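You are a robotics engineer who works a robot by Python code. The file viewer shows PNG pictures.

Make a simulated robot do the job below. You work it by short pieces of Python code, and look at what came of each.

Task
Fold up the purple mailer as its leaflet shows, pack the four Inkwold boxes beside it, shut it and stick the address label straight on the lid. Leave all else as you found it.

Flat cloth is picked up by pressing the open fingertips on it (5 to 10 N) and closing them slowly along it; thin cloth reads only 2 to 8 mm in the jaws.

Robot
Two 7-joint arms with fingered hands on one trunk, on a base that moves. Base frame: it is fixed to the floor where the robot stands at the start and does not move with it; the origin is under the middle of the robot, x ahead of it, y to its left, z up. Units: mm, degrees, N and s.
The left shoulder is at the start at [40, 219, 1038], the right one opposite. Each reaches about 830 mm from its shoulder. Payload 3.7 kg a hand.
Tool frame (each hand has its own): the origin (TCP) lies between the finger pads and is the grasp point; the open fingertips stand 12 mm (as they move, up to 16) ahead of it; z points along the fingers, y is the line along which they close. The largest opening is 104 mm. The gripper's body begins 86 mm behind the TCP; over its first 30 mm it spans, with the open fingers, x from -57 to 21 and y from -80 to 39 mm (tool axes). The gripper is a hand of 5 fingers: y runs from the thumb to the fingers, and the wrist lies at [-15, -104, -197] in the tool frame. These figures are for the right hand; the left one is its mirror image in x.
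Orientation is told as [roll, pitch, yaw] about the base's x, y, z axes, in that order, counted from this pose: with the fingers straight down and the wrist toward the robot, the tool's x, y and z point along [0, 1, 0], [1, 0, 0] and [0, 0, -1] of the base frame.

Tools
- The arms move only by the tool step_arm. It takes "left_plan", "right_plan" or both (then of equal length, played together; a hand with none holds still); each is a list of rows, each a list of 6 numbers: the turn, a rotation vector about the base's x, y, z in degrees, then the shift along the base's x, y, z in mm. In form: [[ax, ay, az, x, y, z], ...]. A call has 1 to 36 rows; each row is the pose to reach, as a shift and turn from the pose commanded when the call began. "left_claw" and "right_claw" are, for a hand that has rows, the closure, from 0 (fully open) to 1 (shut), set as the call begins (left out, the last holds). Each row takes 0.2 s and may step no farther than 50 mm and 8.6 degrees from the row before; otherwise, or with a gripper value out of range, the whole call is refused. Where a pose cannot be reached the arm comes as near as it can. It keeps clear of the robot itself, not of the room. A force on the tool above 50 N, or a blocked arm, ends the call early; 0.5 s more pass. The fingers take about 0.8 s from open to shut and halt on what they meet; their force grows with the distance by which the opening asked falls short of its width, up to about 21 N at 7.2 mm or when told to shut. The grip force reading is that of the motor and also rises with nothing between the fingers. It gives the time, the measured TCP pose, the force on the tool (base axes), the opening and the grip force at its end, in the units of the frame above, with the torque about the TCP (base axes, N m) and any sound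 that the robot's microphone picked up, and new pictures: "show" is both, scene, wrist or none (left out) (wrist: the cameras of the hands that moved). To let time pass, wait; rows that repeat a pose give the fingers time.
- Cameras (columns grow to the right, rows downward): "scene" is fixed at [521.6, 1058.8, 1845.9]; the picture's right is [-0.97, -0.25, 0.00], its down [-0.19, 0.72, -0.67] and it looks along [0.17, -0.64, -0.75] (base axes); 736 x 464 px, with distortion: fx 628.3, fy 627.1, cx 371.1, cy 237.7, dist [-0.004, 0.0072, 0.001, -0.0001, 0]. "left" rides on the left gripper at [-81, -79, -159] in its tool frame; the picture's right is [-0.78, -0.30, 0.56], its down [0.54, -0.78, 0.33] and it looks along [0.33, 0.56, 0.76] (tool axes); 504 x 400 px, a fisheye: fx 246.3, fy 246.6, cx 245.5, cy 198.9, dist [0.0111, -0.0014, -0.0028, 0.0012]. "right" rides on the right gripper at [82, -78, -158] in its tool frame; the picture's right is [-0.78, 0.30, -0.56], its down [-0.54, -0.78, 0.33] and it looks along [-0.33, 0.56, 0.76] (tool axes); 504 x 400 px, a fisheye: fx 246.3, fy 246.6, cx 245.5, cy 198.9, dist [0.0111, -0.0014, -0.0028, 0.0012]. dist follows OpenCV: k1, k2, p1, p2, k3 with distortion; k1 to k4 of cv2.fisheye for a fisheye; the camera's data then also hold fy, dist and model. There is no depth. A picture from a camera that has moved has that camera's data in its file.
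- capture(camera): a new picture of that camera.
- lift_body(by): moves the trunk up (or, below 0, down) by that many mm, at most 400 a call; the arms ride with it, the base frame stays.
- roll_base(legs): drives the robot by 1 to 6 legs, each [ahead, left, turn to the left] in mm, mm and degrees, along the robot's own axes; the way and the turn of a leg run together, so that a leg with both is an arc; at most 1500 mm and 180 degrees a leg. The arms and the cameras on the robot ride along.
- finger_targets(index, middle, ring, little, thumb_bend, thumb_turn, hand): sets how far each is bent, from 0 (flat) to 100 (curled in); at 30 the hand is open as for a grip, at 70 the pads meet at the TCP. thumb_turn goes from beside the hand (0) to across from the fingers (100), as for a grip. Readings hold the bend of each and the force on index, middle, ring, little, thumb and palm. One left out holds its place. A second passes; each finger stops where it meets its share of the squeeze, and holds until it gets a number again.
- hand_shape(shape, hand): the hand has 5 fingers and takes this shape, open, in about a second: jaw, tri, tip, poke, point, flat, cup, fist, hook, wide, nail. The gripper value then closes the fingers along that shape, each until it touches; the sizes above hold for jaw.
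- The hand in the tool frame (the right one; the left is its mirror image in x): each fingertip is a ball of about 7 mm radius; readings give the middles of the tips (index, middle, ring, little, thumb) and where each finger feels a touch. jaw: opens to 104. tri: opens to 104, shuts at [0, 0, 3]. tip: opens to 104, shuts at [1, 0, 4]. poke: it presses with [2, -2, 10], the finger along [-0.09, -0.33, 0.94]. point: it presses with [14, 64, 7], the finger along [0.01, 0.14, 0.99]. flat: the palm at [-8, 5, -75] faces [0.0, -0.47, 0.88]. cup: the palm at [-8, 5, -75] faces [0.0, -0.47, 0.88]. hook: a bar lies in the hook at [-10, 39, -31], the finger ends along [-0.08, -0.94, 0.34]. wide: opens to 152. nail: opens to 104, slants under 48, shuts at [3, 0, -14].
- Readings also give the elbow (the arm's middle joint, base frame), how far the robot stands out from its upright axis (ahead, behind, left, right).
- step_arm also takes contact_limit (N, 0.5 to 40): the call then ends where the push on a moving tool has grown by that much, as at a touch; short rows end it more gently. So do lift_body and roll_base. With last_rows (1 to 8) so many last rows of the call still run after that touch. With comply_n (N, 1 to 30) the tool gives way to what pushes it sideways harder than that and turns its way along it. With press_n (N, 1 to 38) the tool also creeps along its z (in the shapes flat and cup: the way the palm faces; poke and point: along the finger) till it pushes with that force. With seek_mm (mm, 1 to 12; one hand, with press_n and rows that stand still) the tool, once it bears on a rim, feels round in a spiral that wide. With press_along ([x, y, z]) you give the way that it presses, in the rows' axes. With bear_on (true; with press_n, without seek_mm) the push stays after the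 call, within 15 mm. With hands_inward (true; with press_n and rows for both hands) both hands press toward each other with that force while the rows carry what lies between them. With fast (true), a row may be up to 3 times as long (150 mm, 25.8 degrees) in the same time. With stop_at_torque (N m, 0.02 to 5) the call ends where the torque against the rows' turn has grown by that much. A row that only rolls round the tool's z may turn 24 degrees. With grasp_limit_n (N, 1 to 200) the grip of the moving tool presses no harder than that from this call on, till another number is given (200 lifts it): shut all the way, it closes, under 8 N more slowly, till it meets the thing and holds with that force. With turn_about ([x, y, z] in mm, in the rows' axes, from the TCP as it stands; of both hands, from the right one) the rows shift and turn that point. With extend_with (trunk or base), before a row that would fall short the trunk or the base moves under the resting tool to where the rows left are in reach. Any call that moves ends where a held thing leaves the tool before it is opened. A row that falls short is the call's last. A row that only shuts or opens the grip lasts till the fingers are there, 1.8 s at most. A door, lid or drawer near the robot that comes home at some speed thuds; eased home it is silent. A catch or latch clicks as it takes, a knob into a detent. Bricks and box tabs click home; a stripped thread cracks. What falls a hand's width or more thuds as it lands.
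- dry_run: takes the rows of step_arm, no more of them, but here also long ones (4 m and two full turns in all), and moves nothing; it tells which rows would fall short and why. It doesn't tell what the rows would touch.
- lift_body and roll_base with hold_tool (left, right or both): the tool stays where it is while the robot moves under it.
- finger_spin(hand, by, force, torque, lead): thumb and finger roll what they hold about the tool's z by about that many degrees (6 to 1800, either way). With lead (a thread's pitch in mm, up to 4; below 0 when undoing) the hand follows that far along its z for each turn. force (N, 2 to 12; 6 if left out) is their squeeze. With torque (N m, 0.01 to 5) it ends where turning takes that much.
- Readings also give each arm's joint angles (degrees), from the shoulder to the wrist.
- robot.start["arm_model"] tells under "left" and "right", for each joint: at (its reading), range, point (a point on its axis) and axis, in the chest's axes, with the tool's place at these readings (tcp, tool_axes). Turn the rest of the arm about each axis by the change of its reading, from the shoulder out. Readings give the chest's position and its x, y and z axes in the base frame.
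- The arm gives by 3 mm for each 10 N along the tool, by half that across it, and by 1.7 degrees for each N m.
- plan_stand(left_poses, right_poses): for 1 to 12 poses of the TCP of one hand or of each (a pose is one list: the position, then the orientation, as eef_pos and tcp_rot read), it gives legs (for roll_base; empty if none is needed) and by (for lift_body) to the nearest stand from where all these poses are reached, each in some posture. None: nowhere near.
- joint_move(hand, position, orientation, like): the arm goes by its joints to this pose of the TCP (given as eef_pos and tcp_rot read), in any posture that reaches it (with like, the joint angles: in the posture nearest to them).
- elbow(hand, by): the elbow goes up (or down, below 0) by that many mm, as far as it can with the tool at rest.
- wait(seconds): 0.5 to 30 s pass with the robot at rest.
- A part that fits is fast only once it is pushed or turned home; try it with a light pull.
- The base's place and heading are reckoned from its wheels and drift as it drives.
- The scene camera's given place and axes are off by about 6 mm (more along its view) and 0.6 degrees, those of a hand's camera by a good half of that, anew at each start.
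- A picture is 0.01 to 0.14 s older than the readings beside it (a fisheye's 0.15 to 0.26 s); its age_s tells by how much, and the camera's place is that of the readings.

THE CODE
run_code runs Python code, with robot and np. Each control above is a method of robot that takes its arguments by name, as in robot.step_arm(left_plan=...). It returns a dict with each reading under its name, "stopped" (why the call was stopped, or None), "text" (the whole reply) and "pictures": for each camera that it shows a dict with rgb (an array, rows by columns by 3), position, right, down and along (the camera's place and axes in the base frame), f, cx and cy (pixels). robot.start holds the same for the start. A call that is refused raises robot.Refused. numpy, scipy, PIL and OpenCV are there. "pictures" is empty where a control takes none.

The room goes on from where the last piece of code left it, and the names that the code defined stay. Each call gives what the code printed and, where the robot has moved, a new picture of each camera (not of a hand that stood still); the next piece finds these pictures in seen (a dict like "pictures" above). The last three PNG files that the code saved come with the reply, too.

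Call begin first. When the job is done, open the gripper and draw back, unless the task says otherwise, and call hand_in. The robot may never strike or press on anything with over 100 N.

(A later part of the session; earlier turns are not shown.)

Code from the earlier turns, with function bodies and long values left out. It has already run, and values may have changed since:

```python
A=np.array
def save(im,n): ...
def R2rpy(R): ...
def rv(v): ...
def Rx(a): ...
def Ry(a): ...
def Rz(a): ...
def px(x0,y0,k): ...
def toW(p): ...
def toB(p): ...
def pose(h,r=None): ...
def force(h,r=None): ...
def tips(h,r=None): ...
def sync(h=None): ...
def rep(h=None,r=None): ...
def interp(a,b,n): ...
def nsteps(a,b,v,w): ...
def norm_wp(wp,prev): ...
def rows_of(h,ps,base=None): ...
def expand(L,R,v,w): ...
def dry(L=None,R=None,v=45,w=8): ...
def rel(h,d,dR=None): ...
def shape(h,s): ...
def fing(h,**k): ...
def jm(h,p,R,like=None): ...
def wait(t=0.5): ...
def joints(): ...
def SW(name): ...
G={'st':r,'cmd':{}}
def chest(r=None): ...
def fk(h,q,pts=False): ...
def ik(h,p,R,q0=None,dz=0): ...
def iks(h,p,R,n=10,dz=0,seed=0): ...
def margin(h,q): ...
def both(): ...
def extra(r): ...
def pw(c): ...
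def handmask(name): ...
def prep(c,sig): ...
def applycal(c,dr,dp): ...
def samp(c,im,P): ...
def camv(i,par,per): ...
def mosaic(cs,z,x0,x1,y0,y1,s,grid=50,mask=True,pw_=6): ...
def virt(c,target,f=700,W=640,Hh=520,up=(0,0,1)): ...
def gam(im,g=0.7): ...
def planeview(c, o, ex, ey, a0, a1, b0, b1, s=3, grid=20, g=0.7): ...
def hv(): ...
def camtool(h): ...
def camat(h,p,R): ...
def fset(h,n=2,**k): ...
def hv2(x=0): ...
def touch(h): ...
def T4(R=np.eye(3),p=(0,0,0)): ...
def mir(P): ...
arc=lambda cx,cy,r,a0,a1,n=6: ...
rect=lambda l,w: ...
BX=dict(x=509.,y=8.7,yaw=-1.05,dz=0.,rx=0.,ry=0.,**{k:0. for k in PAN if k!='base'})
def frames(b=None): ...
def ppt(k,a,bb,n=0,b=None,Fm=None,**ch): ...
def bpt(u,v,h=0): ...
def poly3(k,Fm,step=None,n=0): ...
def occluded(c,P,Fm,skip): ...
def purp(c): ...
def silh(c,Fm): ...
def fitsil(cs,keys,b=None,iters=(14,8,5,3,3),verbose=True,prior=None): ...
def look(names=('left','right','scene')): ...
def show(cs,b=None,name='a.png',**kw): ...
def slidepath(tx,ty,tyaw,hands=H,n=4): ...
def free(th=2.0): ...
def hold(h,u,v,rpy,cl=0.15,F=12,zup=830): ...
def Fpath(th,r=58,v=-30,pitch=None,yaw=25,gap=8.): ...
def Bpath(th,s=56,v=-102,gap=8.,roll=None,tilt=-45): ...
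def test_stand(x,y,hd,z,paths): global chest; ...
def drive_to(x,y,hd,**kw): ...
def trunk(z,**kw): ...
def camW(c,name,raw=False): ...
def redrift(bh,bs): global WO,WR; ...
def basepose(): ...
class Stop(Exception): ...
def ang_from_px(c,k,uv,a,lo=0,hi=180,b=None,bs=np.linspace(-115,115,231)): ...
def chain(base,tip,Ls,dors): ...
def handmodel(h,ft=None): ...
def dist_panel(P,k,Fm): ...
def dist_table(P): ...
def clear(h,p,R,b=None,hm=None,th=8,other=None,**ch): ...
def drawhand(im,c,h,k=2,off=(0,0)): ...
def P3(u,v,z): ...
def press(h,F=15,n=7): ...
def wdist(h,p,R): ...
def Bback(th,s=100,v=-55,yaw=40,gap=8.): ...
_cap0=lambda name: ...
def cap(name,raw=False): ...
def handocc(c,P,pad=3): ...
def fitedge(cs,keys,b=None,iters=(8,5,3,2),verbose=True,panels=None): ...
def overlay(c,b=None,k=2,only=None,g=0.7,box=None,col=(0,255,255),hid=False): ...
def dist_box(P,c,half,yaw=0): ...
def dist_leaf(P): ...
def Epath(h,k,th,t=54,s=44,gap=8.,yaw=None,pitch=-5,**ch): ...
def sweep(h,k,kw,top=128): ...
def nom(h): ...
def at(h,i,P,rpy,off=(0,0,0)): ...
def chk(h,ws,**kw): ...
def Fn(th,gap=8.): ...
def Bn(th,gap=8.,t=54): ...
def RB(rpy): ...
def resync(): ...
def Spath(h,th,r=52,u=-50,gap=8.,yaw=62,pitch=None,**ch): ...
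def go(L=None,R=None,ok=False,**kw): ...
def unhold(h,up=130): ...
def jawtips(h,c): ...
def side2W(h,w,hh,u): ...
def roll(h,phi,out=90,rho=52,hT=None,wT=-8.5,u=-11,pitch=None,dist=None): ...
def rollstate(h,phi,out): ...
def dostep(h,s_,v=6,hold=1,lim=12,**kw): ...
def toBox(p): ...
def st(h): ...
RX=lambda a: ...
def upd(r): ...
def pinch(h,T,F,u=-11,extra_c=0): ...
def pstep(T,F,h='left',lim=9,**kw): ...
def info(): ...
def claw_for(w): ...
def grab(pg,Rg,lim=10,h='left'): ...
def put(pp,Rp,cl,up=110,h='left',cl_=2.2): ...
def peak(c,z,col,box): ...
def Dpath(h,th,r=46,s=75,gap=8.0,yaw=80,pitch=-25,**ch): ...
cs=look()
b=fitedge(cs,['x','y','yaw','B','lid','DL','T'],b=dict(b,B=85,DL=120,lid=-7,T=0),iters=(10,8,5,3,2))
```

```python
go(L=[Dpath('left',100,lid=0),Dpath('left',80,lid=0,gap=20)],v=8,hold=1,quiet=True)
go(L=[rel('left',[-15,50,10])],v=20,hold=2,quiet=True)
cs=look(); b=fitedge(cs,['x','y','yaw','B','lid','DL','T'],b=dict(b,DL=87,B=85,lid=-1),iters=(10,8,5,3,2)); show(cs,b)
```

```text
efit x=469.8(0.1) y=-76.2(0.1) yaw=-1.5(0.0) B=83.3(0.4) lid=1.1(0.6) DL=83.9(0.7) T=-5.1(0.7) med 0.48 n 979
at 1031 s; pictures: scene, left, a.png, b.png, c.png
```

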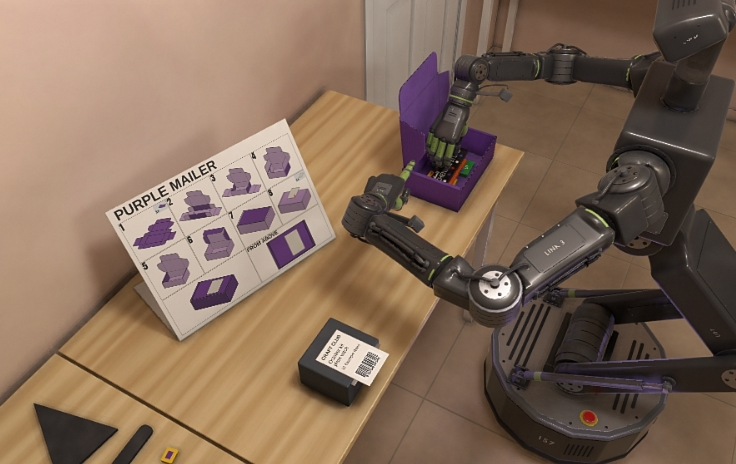

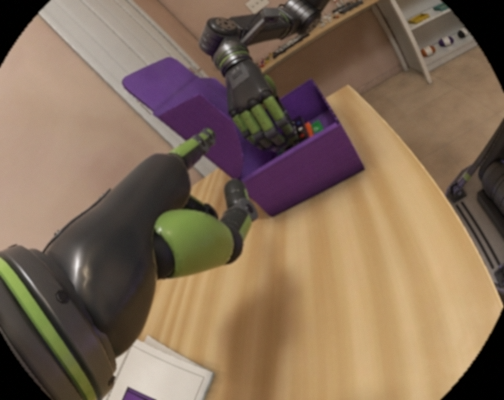

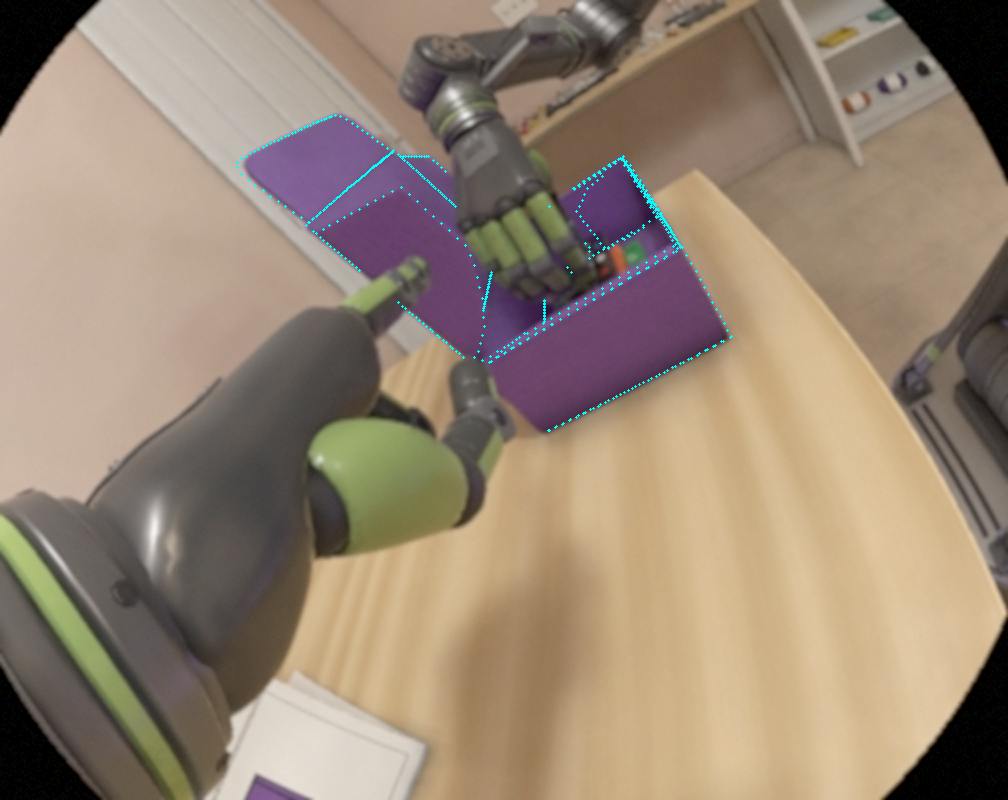

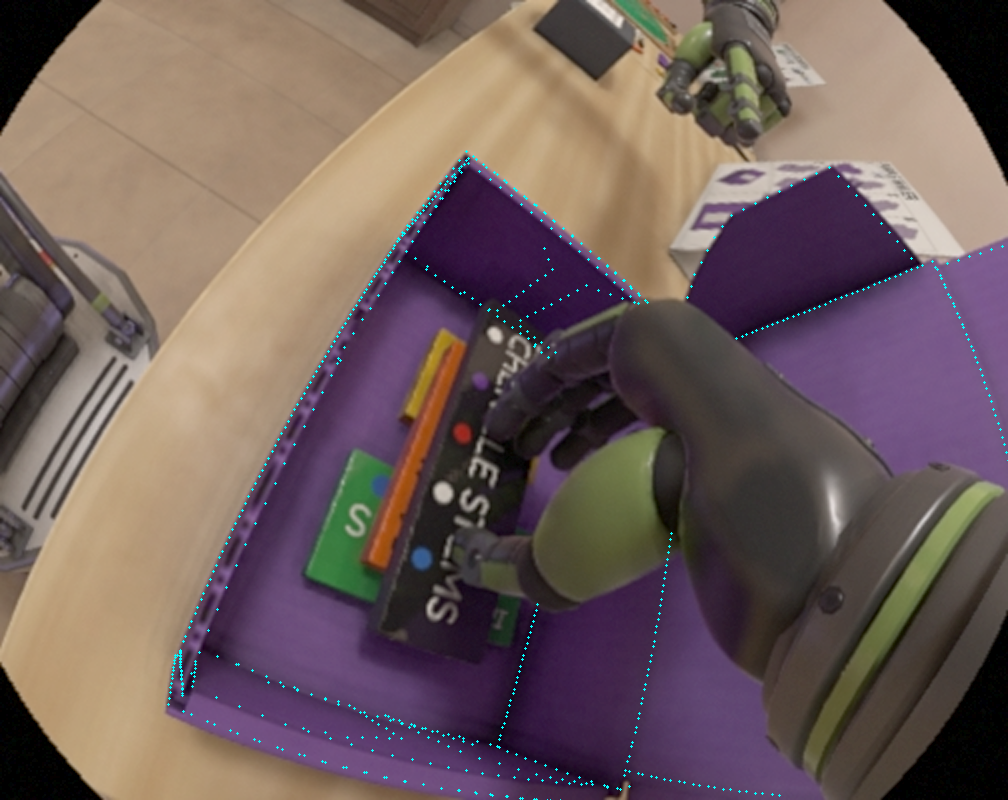

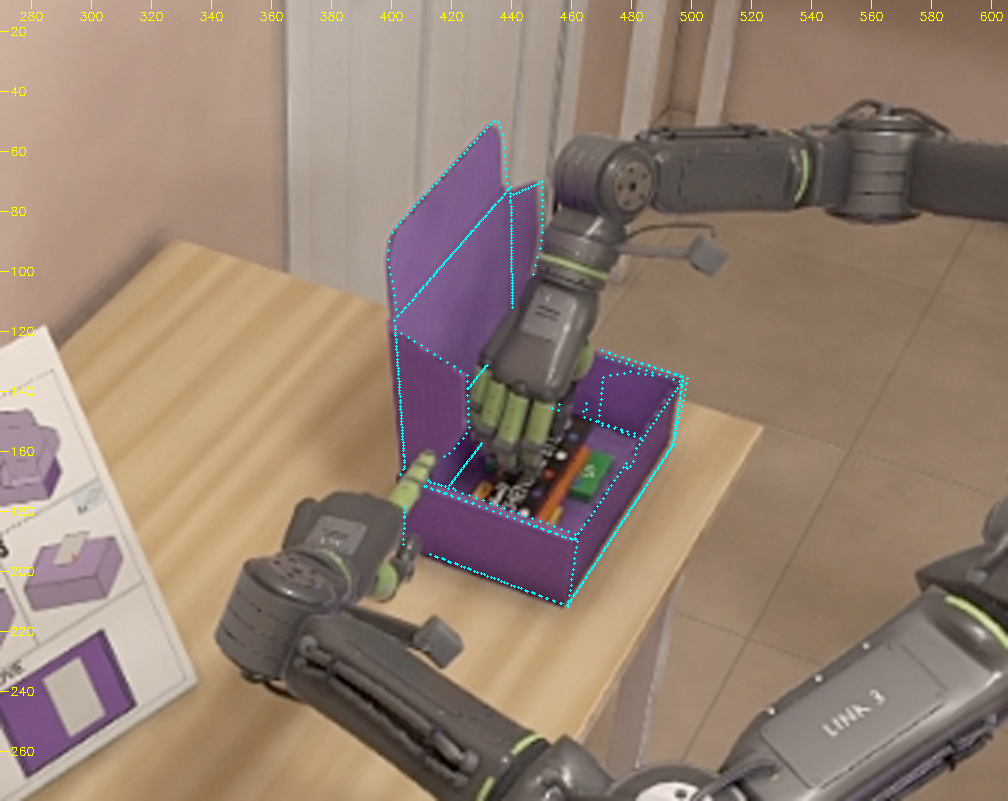

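```python
go(L=[Dpath('left',84,lid=-2,gap=20)],v=20,quiet=True)
go(L=[Dpath('left',100,lid=-2),Dpath('left',118,lid=-3),Dpath('left',131,lid=-4.5)],v=6,hold=1,quiet=True); print(force('left'),G['st']['left_finger forces'])
cs=look(); b=fitedge(cs,['x','y','yaw','B','lid','DL','T'],b=dict(b,B=82,DL=128,lid=-4,T=-4),iters=(10,8,5,3,2)); show(cs[1:2],b)
go(L=[Dpath('left',105,lid=-2),Dpath('left',85,lid=-2,gap=20)],v=8,hold=1,quiet=True)
go(L=[rel('left',[-15,50,10])],v=20,hold=2,quiet=True)
cs=look(); b=fitedge(cs,['x','y','yaw','B','lid','DL','T'],b=dict(b,DL=87,B=83,lid=0),iters=(10,8,5,3,2)); save(overlay(cs[1],b,k=2),'b.png')
```

```text
[0.2 1.9 0.3] [1.4, 0.1, 0.0, 0.0, 0.1, 0.1]
efit x=469.9(0.1) y=-76.9(0.1) yaw=-1.4(0.1) B=81.7(0.4) lid=0.8(0.7) DL=126.4(0.4) T=-4.0(0.7) med 0.49 n 938
efit x=470.1(0.1) y=-76.8(0.1) yaw=-1.5(0.1) B=83.3(0.4) lid=0.2(0.6) DL=89.1(0.5) T=-3.5(0.7) med 0.49 n 1001
at 1037 s; pictures: scene, a.png, b.png
```

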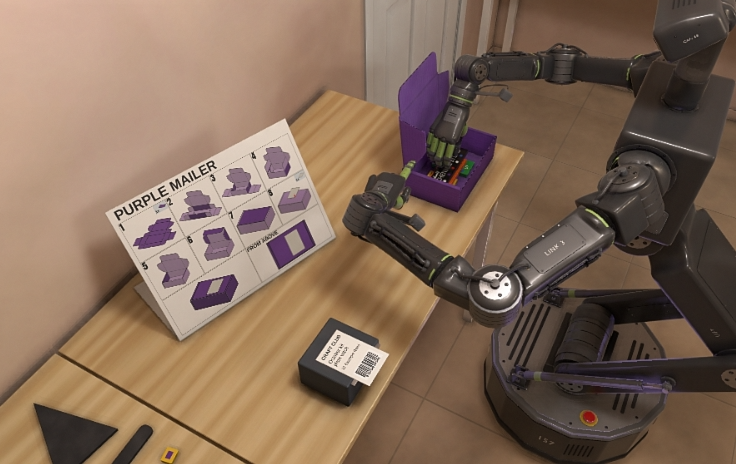

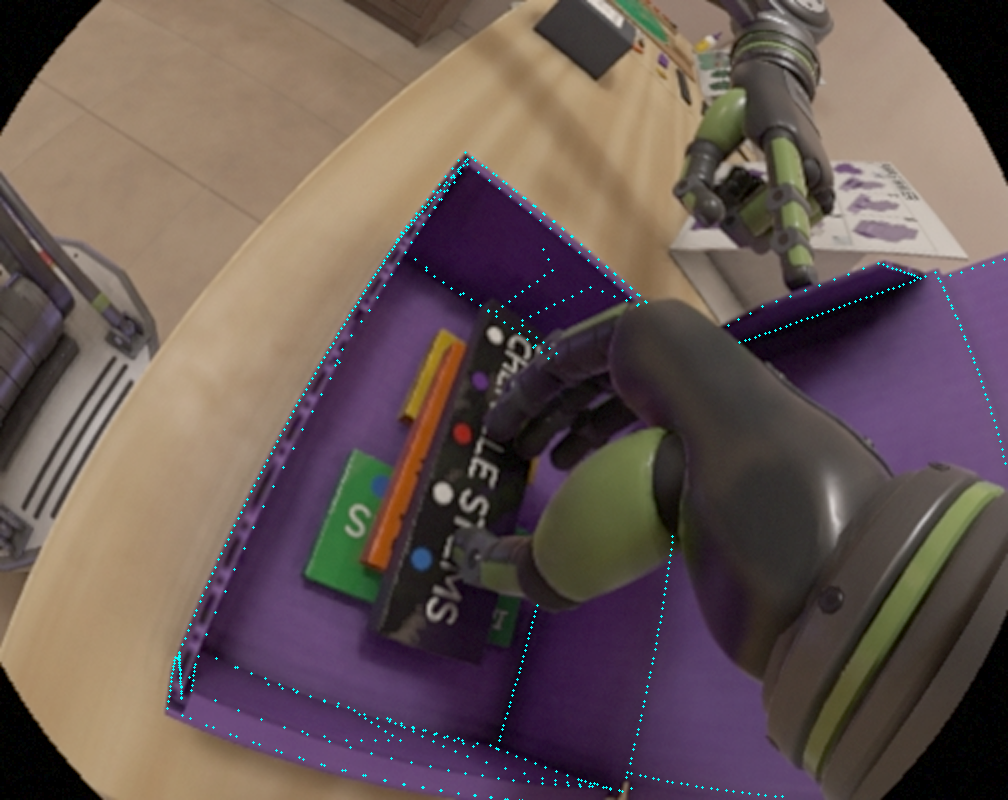

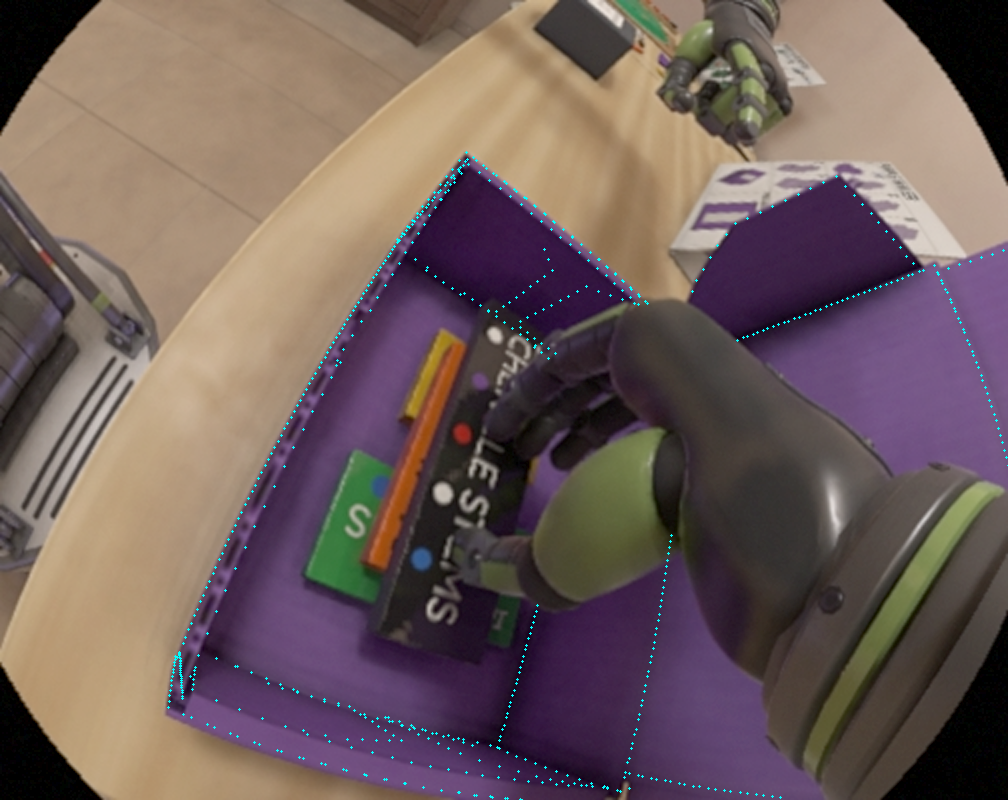

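```python
BX.update({k:b[k] for k in ['x','y','yaw','B','lid','DL','T']})
for yaw in (-60,-45,-30,-15,0):
  for v_ in (0,-20):
    wh=(P3(3,v_,810),RB([0,0,yaw])); hm=handmodel('left',jawtips('left',0.88))
    out=[]
    for l_ in (0,6,12,18,24,30):
        d=str(clear('left',*wh,hm=hm,th=4,lid=l_,B=90,DR=100))
        if d.strip(): out.append((l_,d[:70])); break
    print(yaw,v_,round(wdist('left',*wh)),out,'|',str(clear('left',*wh,hm=hm,th=15,DR=130))[:120])
```

```text
-60 0 412 [(12, 'lid~palm:2 lid~little1:3')] | 
-60 -20 418 [(12, 'lid~palm:2 lid~little1:3')] | 
-45 0 394 [(18, 'lid~palm:-1 lid~little1:0 lid~little2:2')] | 
-45 -20 401 [(18, 'lid~palm:-1 lid~little1:0 lid~little2:2')] | 
-30 0 382 [(24, 'lid~palm:-2 lid~ring1:-1 lid~little1:-1')] | 
-30 -20 391 [(24, 'lid~palm:-2 lid~ring1:-1 lid~little1:-1')] | 
-15 0 380 [(24, 'lid~palm:2 lid~ring1:2 lid~middle1:2')] | 
-15 -20 390 [(24, 'lid~palm:2 lid~ring1:2 lid~middle1:2')] | 
0 0 387 [(24, 'lid~palm:4 lid~index1:4')] | 
0 -20 397 [(24, 'lid~palm:4 lid~index1:4')] |
at 1037 s; pictures: none, as the robot has not moved
```

```python
wl=[(A([440,190,900.]),RB([0,-10,-70])),(A([400,150,950.]),RB([0,0,-60]))]
chk('left',wl); go(L=wl,v=25,w=5,quiet=True)
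unhold('right',95)
wr=[(A([430,-130,935.]),RB([0,0,85])),(A([420,-330,930.]),RB([0,-15,80]))]
chk('right',wr); go(R=wr,v=25,w=5)
shape('left','jaw'); go(L=[rel('left',[0,0,0])],lc=0.88,hold=5,quiet=True); nom('left')
shape('right','point'); fset('right',index=0); wait(1); nom('right')
wh=(P3(5,-8,810),RB([0,0,-60]))
ws=[(wh[0]+[-50,20,110],wh[1]),(wh[0]+[-10,0,80],wh[1]),(wh[0]+[0,0,14],wh[1])]
chk('left',ws,other=True)
go(L=ws[:2],v=25,w=5); go(L=ws[2:],v=14,hold=1); print(G['st']['left_joint angles'],[toBox(t).round(1).tolist() for t in tips('left')])
cs=look(); b=fitedge(cs,['x','y','yaw','B','lid','DL','DR','T']); show(cs,b)
```

```text
left clear: {}
   wrist dist 342 469
right clear: {}
   wrist dist 390 441
R p [ 421.5 -331.   929.7] rpy [  0.  -15.2  78.6] F [-0.7  1.4  0.4] err [ 1.5 -1.  -0.3] w 40.9 ff [0.0, 0.0, 0.1, 0.0, 0.0, 0.0]
left tips [[-6.1, 13.0, 3.3], [11.2, 12.9, 4.6], [28.2, 13.4, -0.2], [42.9, 16.1, -11.5], [0.3, -14.2, 2.6]]
right tips [[10.1, 95.5, -25.1], [-10.3, -6.8, -58.0], [-25.3, -10.5, -63.3], [-36.7, -9.9, -64.5], [17.8, 30.7, -26.3]]
left clear: {}
   wrist dist 334 414
L p [463.2 -83.6 891.1] rpy [ -0.2   0.2 -61.2] F [ 0.8  0.3 -0.1] err [-1.6  1.3  1.1] w 12.4 ff [0.1, 0.1, 0.0, 0.1, 0.0, 0.1]
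L p [473.5 -85.1 824.8] rpy [ -0.2   0.2 -61.3] F [-0.2 -0.  -0.7] err [-1.4 -0.1  0.8] w 12.4 ff [0.0, 0.0, 0.1, 0.0, 0.1, 0.0]
[74.5, 30.2, -76.8, 103.3, 70.9, -61.8, 12.1] [[4.9, -22.4, 59.8], [19.8, -13.7, 58.4], [34.8, -5.6, 63.2], [48.9, -0.5, 74.4], [-3.2, 4.3, 60.5]]
efit x=470.7(0.1) y=-76.7(0.2) yaw=-1.5(0.1) B=85.8(0.4) lid=-4.6(0.6) DL=88.6(0.6) DR=2.3(0.6) T=1.6(0.9) med 0.48 n 889
at 1061 s; pictures: scene, right, left, a.png, b.png, c.png
```

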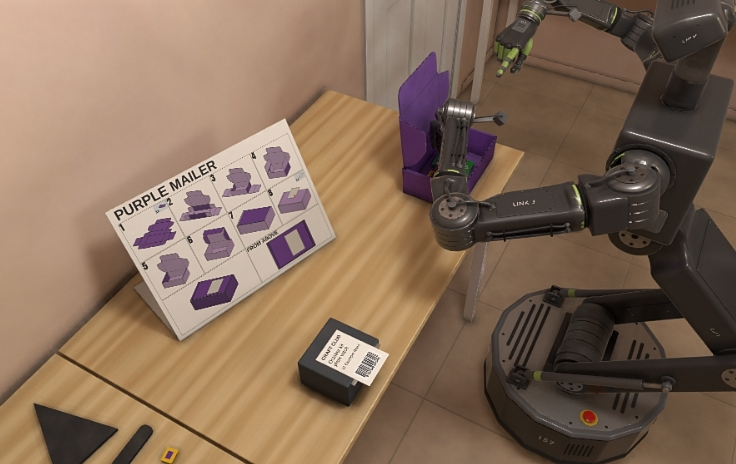

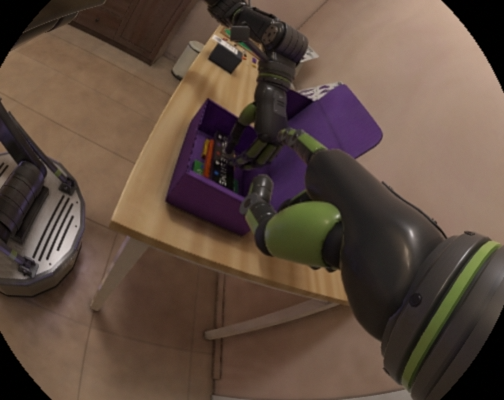

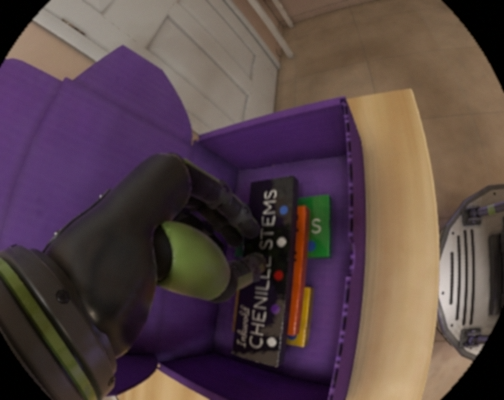

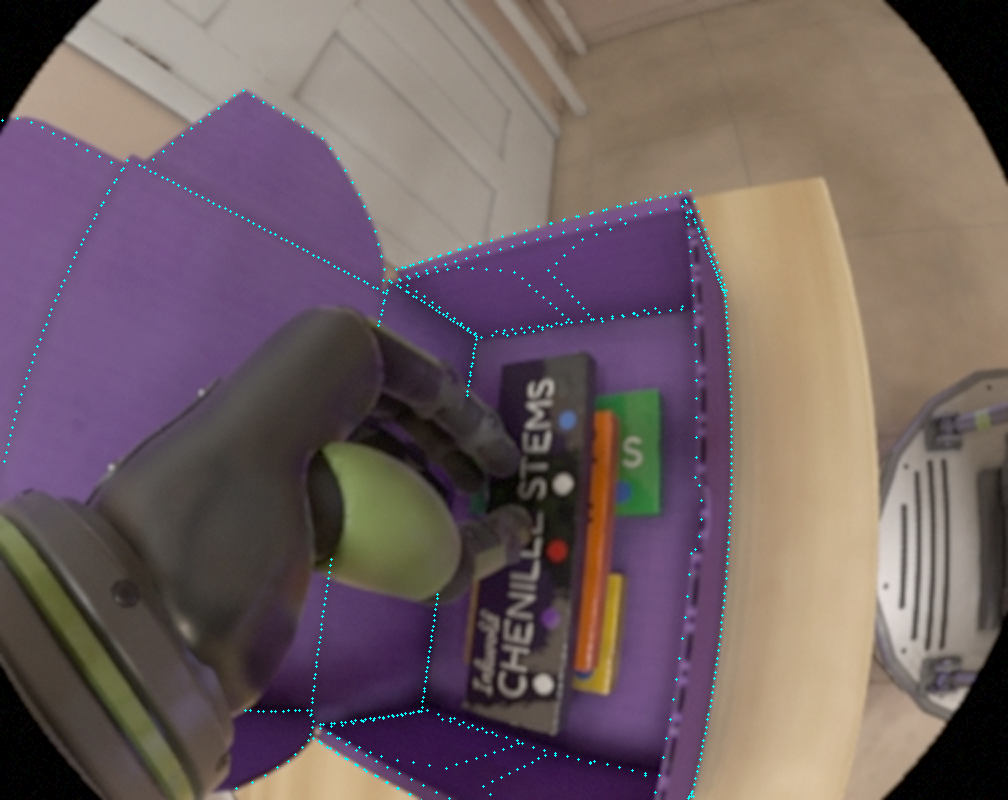

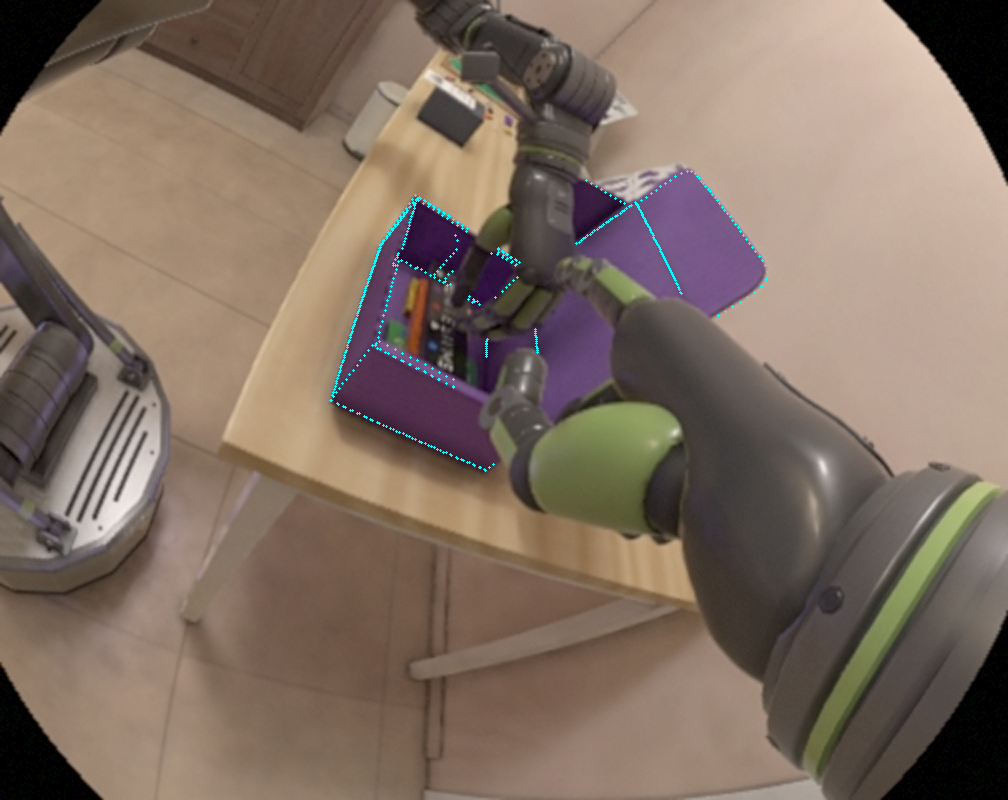

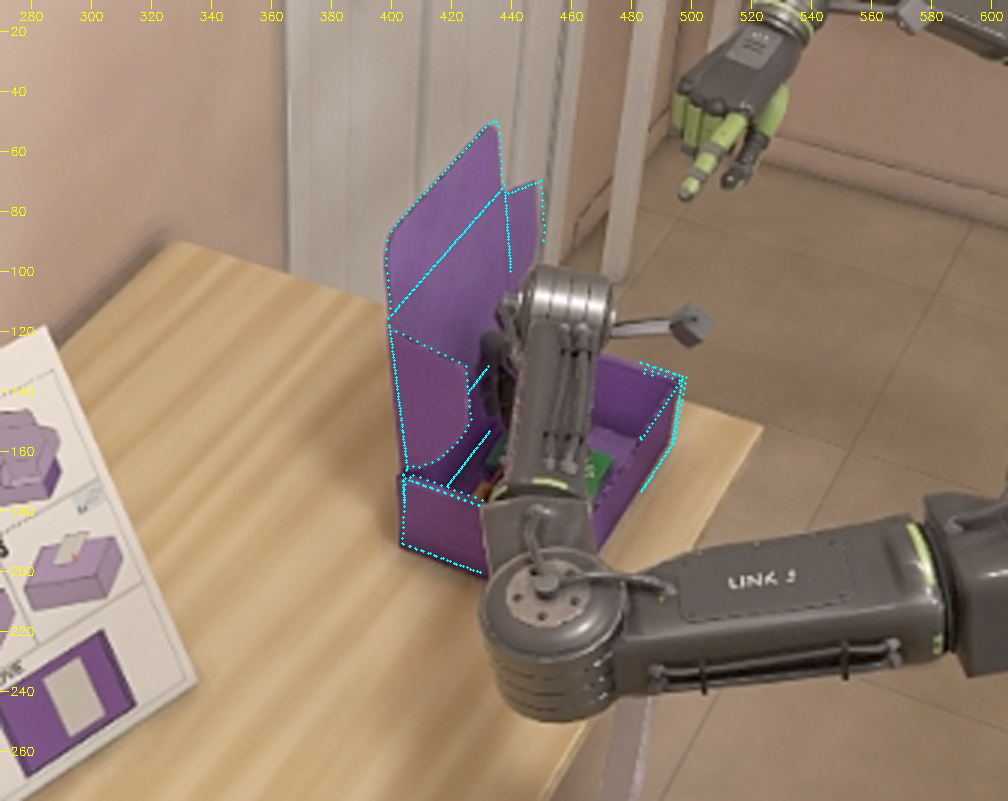

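```python
BX.update({k:b[k] for k in ['x','y','yaw','B','lid','DL','DR','T']})
go(L=[rel('left',[-3,0,0])],v=5,quiet=True)
go(L=[rel('left',[0,0,-20])],v=4,contact_limit=2.5); touch('left')
press('left',16,8)
Rr=RB([0,-25,80])
ws=[at('right',0,bpt(40,-215,160),Rr),at('right',0,bpt(112,-200,148),Rr),at('right',0,bpt(112,-150,146),Rr)]
chk('right',ws,other=True); print(dry(R=ws+[Dpath('right',t) for t in (0,30,60,90,130)])['text'][:60])
go(R=ws[:2],v=25,w=6); go(R=ws[2:],v=12,hold=1); print(G['st']['right_joint angles'],toW(G['st']['right_elbow']))
for th,l_ in [(2,-4),(4,4),(12,11),(28,12),(45,12)]:
    go(R=[Dpath('right',th,lid=l_,B=88)],v=5,hold=1,quiet=True); print(th,force('right'),G['st']['right_finger forces'],force('left'))
cs=look(); b=fitedge(cs,['x','y','yaw','B','lid','DR','T'],b=dict(BX,DR=38,lid=10,B=90),iters=(12,8,5,3,2)); show(cs,b)
```

```text
>> stopped in row 5 (left hand): the force on the tool changed by as much as was asked; the commanded pose now lies on the row's line, as far along as the tool got
L p [470.5 -84.6 811. ] rpy [ -0.2   0.2 -61.2] F [ 0.3 -0.3  1.4] err [0. 0. 0.] w 13.2 ff [0.2, 0.0, 0.0, 0.0, 0.3, 0.0]
  left thumb tool [-4.6, -16.5, 10.7] W [458.5 -72.3 800.4]
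L p [470.3 -85.9 811.4] rpy [ -0.1   0.1 -61.2] F [-2.2  1.6 14.8] err [0. 0. 0.] w 13.4 ff [1.8, 0.3, 0.0, 0.1, 13.2, 0.0]
  left index tool [-10.7, 13.5, 12.6] W [ 467.4 -102.9  798.8]
  left thumb tool [-4.2, -16.8, 12.2] W [458.5 -73.2 799.2]
right clear: {}
   wrist dist 431 574
every row is in reach
right fingertips at the last pose, as now bent (base frame): [[668.0, -269.0, 913.0], [642.0, -375.0, 899.0], [654.0, -386.0, 902.0], [664.0, -391.0, 904.0], [637.0, -320.0, 886.0]]
every row is in reach
right fingertips at the last pose, as 
R p [ 572.2 -356.4  844.4] rpy [  0.4 -25.2  78.6] F [-0.5  0.3  0.8] err [-0.1 -0.5 -2.2] w 50.5 ff [0.0, 0.1, 0.1, 0.0, 0.1, 0.0]
R p [ 573.  -307.   843.1] rpy [  0.3 -25.2  78.6] F [0.2 0.4 0.1] err [-0.6 -1.  -1.5] w 50.5 ff [0.0, 0.1, 0.1, 0.0, 0.0, 0.0]
[60.6, 39.7, -42.4, 57.0, 115.8, -81.2, -74.8] [ 262.7 -485.3  944.3]
2 [-0.2  0.6  0.9] [0.4, 0.0, 0.1, 0.0, 0.1, 0.0] [-1.4  1.5 15.5]
4 [0.1 0.2 0.1] [0.5, 0.0, 0.0, 0.1, 0.0, 0.0] [-1.2  1.6 17.2]
12 [ 2.   0.1 -0.8] [1.5, 0.1, 0.0, 0.0, 0.1, 0.1] [-0.9  1.2 14.7]
28 [ 3.2 -1.7 -2.1] [3.2, 0.1, 0.0, 0.1, 0.0, 0.0] [-2.2  1.8 15.9]
45 [ 2.5 -2.4 -0.5] [3.2, 0.1, 0.0, 0.0, 0.1, 0.0] [-1.9  1.4 16.4]
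efit x=470.8(0.1) y=-77.5(0.2) yaw=-1.3(0.1) B=92.5(0.3) lid=8.2(0.5) DR=26.4(0.3) T=-1.3(0.6) med 0.48 n 831
at 1076 s; pictures: scene, right, left, a.png, b.png, c.png
```

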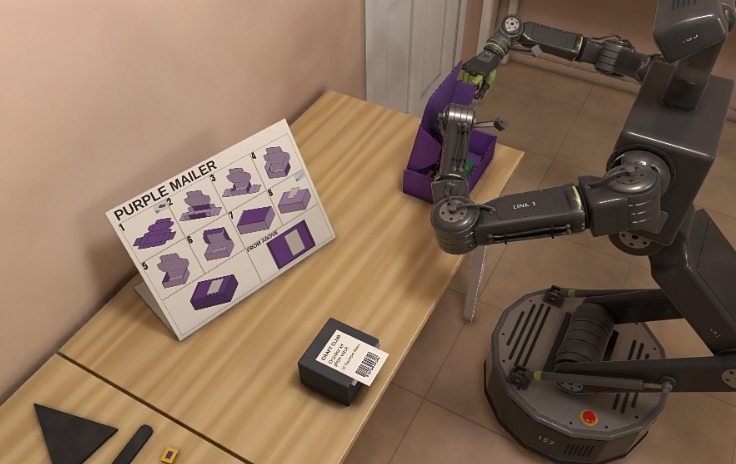

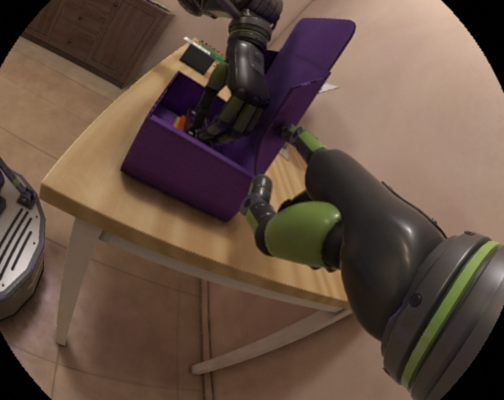

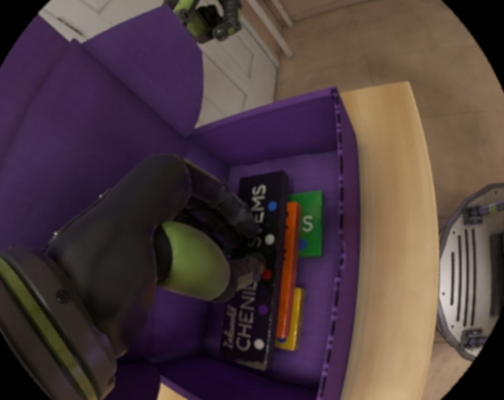

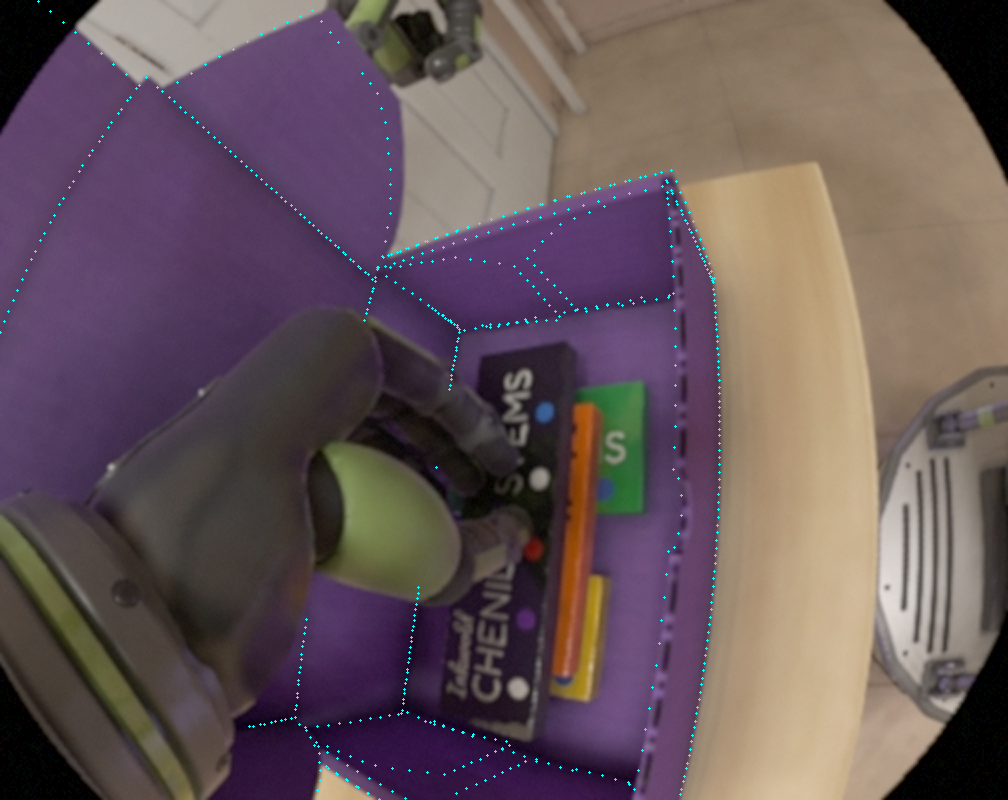

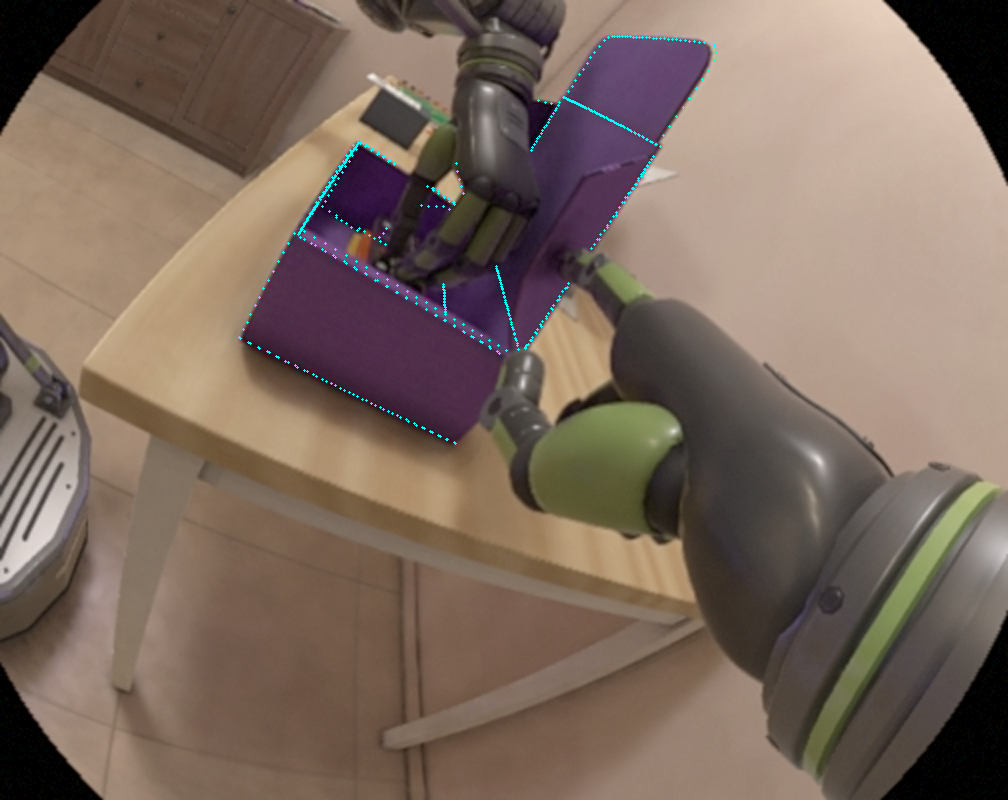

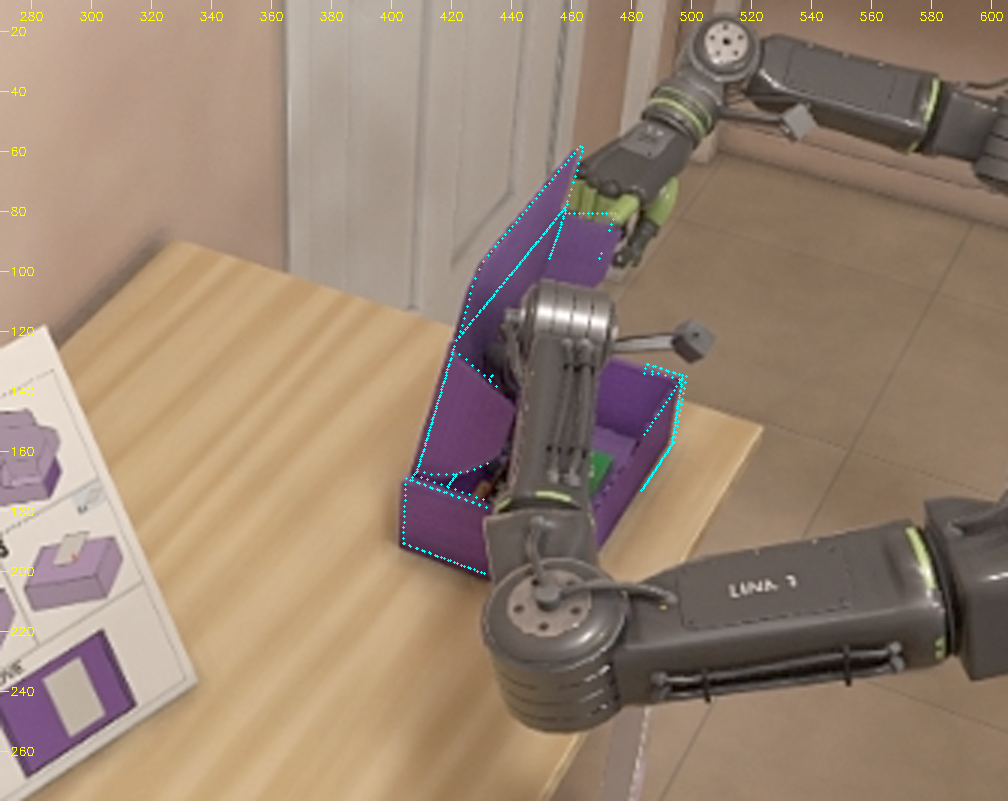

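```python
touch('right'); print([toBox(t).round(1).tolist() for t in tips('right')][:1])
for th,B_,l_ in [(62,91,9),(80,91,8),(97,90,4)]:
    go(R=[Dpath('right',th,lid=l_,B=B_)],v=6,hold=1,quiet=True); print(th,force('right'),G['st']['right_finger forces'],force('left'))
touch('right')
cs=look(); b=fitedge(cs,['x','y','yaw','B','lid','DR','T'],b=dict(b,DR=90,lid=4,B=91),iters=(12,8,5,3,2)); show(cs,b)
```

```text
right index tool [18.2, 105.9, -26.6] W [ 499.2 -212.2  906.7]
[[35.2, -142.5, 142.2]]
62 [ 0.5 -2.8  0.3] [2.1, 0.0, 0.1, 0.1, 0.1, 0.1] [-1.2  2.1 15.8]
80 [-0.3 -2.  -0.7] [1.6, 0.1, 0.1, 0.1, 0.0, 0.0] [ 0.5  0.3 15.5]
97 [-0.  -1.7  0.8] [1.5, 0.0, 0.0, 0.0, 0.0, 0.0] [-0.2  1.1 14.3]
  right index tool [8.4, 107.4, -27.6] W [ 493.2 -175.8  912.8]
efit x=471.4(0.1) y=-76.4(0.2) yaw=-1.6(0.1) B=91.7(0.4) lid=-0.6(0.7) DR=100.1(0.3) T=3.3(0.8) med 0.51 n 806
at 1080 s; pictures: scene, right, a.png, b.png, c.png
```

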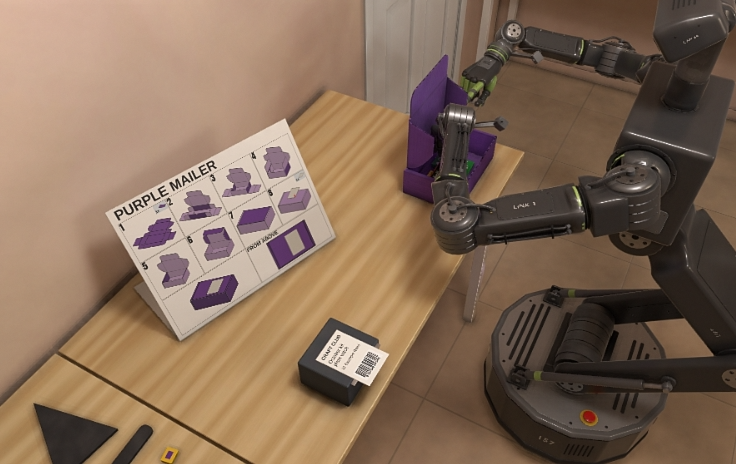

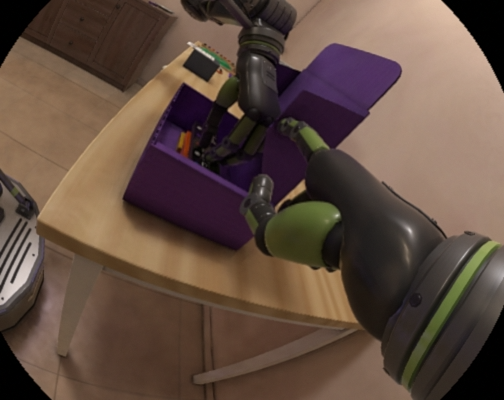

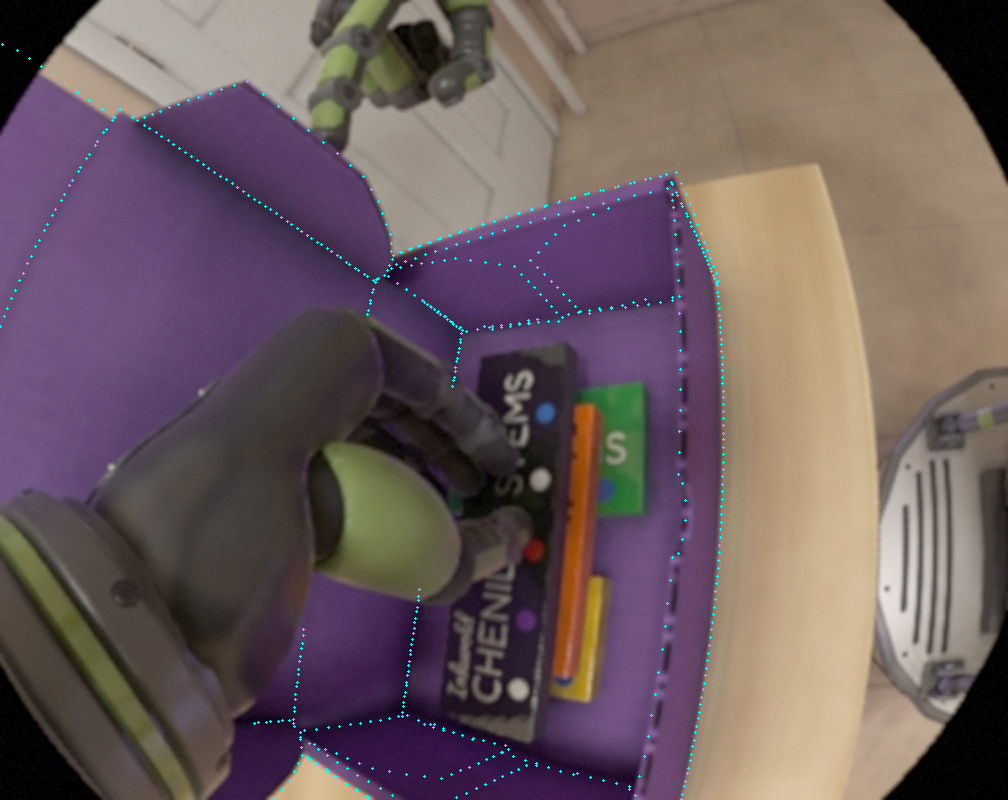

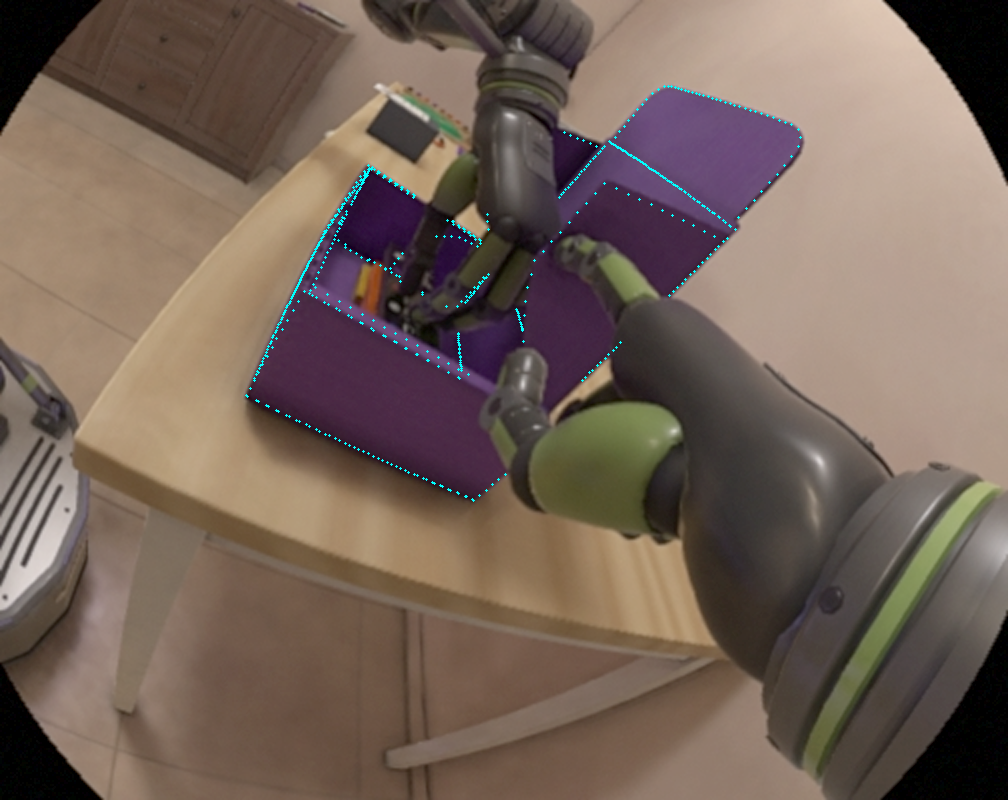

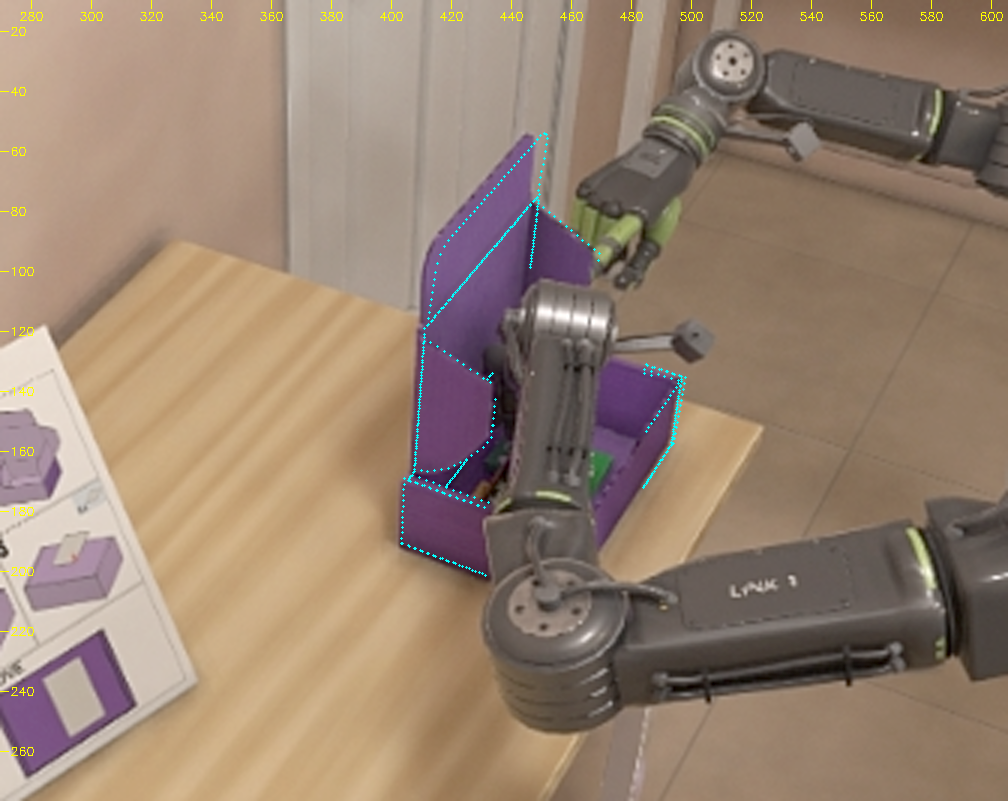

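```python
for th,B_,l_ in [(113,87,0),(127,84,-1)]:
    go(R=[Dpath('right',th,r=44,lid=l_,B=B_)],v=5,hold=1,quiet=True); print(th,force('right'),G['st']['right_finger forces'],force('left'))
cs=look(); b=fitedge(cs,['x','y','yaw','B','lid','DR','T'],b=dict(b,DR=125,lid=-2,B=83,T=-2),iters=(12,8,5,3,2)); show(cs,b)
```

```text
113 [-1.  -2.   0.4] [1.9, 0.1, 0.0, 0.0, 0.0, 0.1] [-1.4  1.8 15.4]
127 [-0.5 -0.2  0.5] [1.5, 0.0, 0.0, 0.0, 0.0, 0.0] [-0.4 -0.3 15.5]
efit x=471.7(0.1) y=-76.2(0.1) yaw=-1.5(0.1) B=85.2(0.3) lid=-3.9(0.5) DR=120.4(0.2) T=-0.6(0.7) med 0.51 n 890
at 1084 s; pictures: scene, right, a.png, b.png, c.png
```

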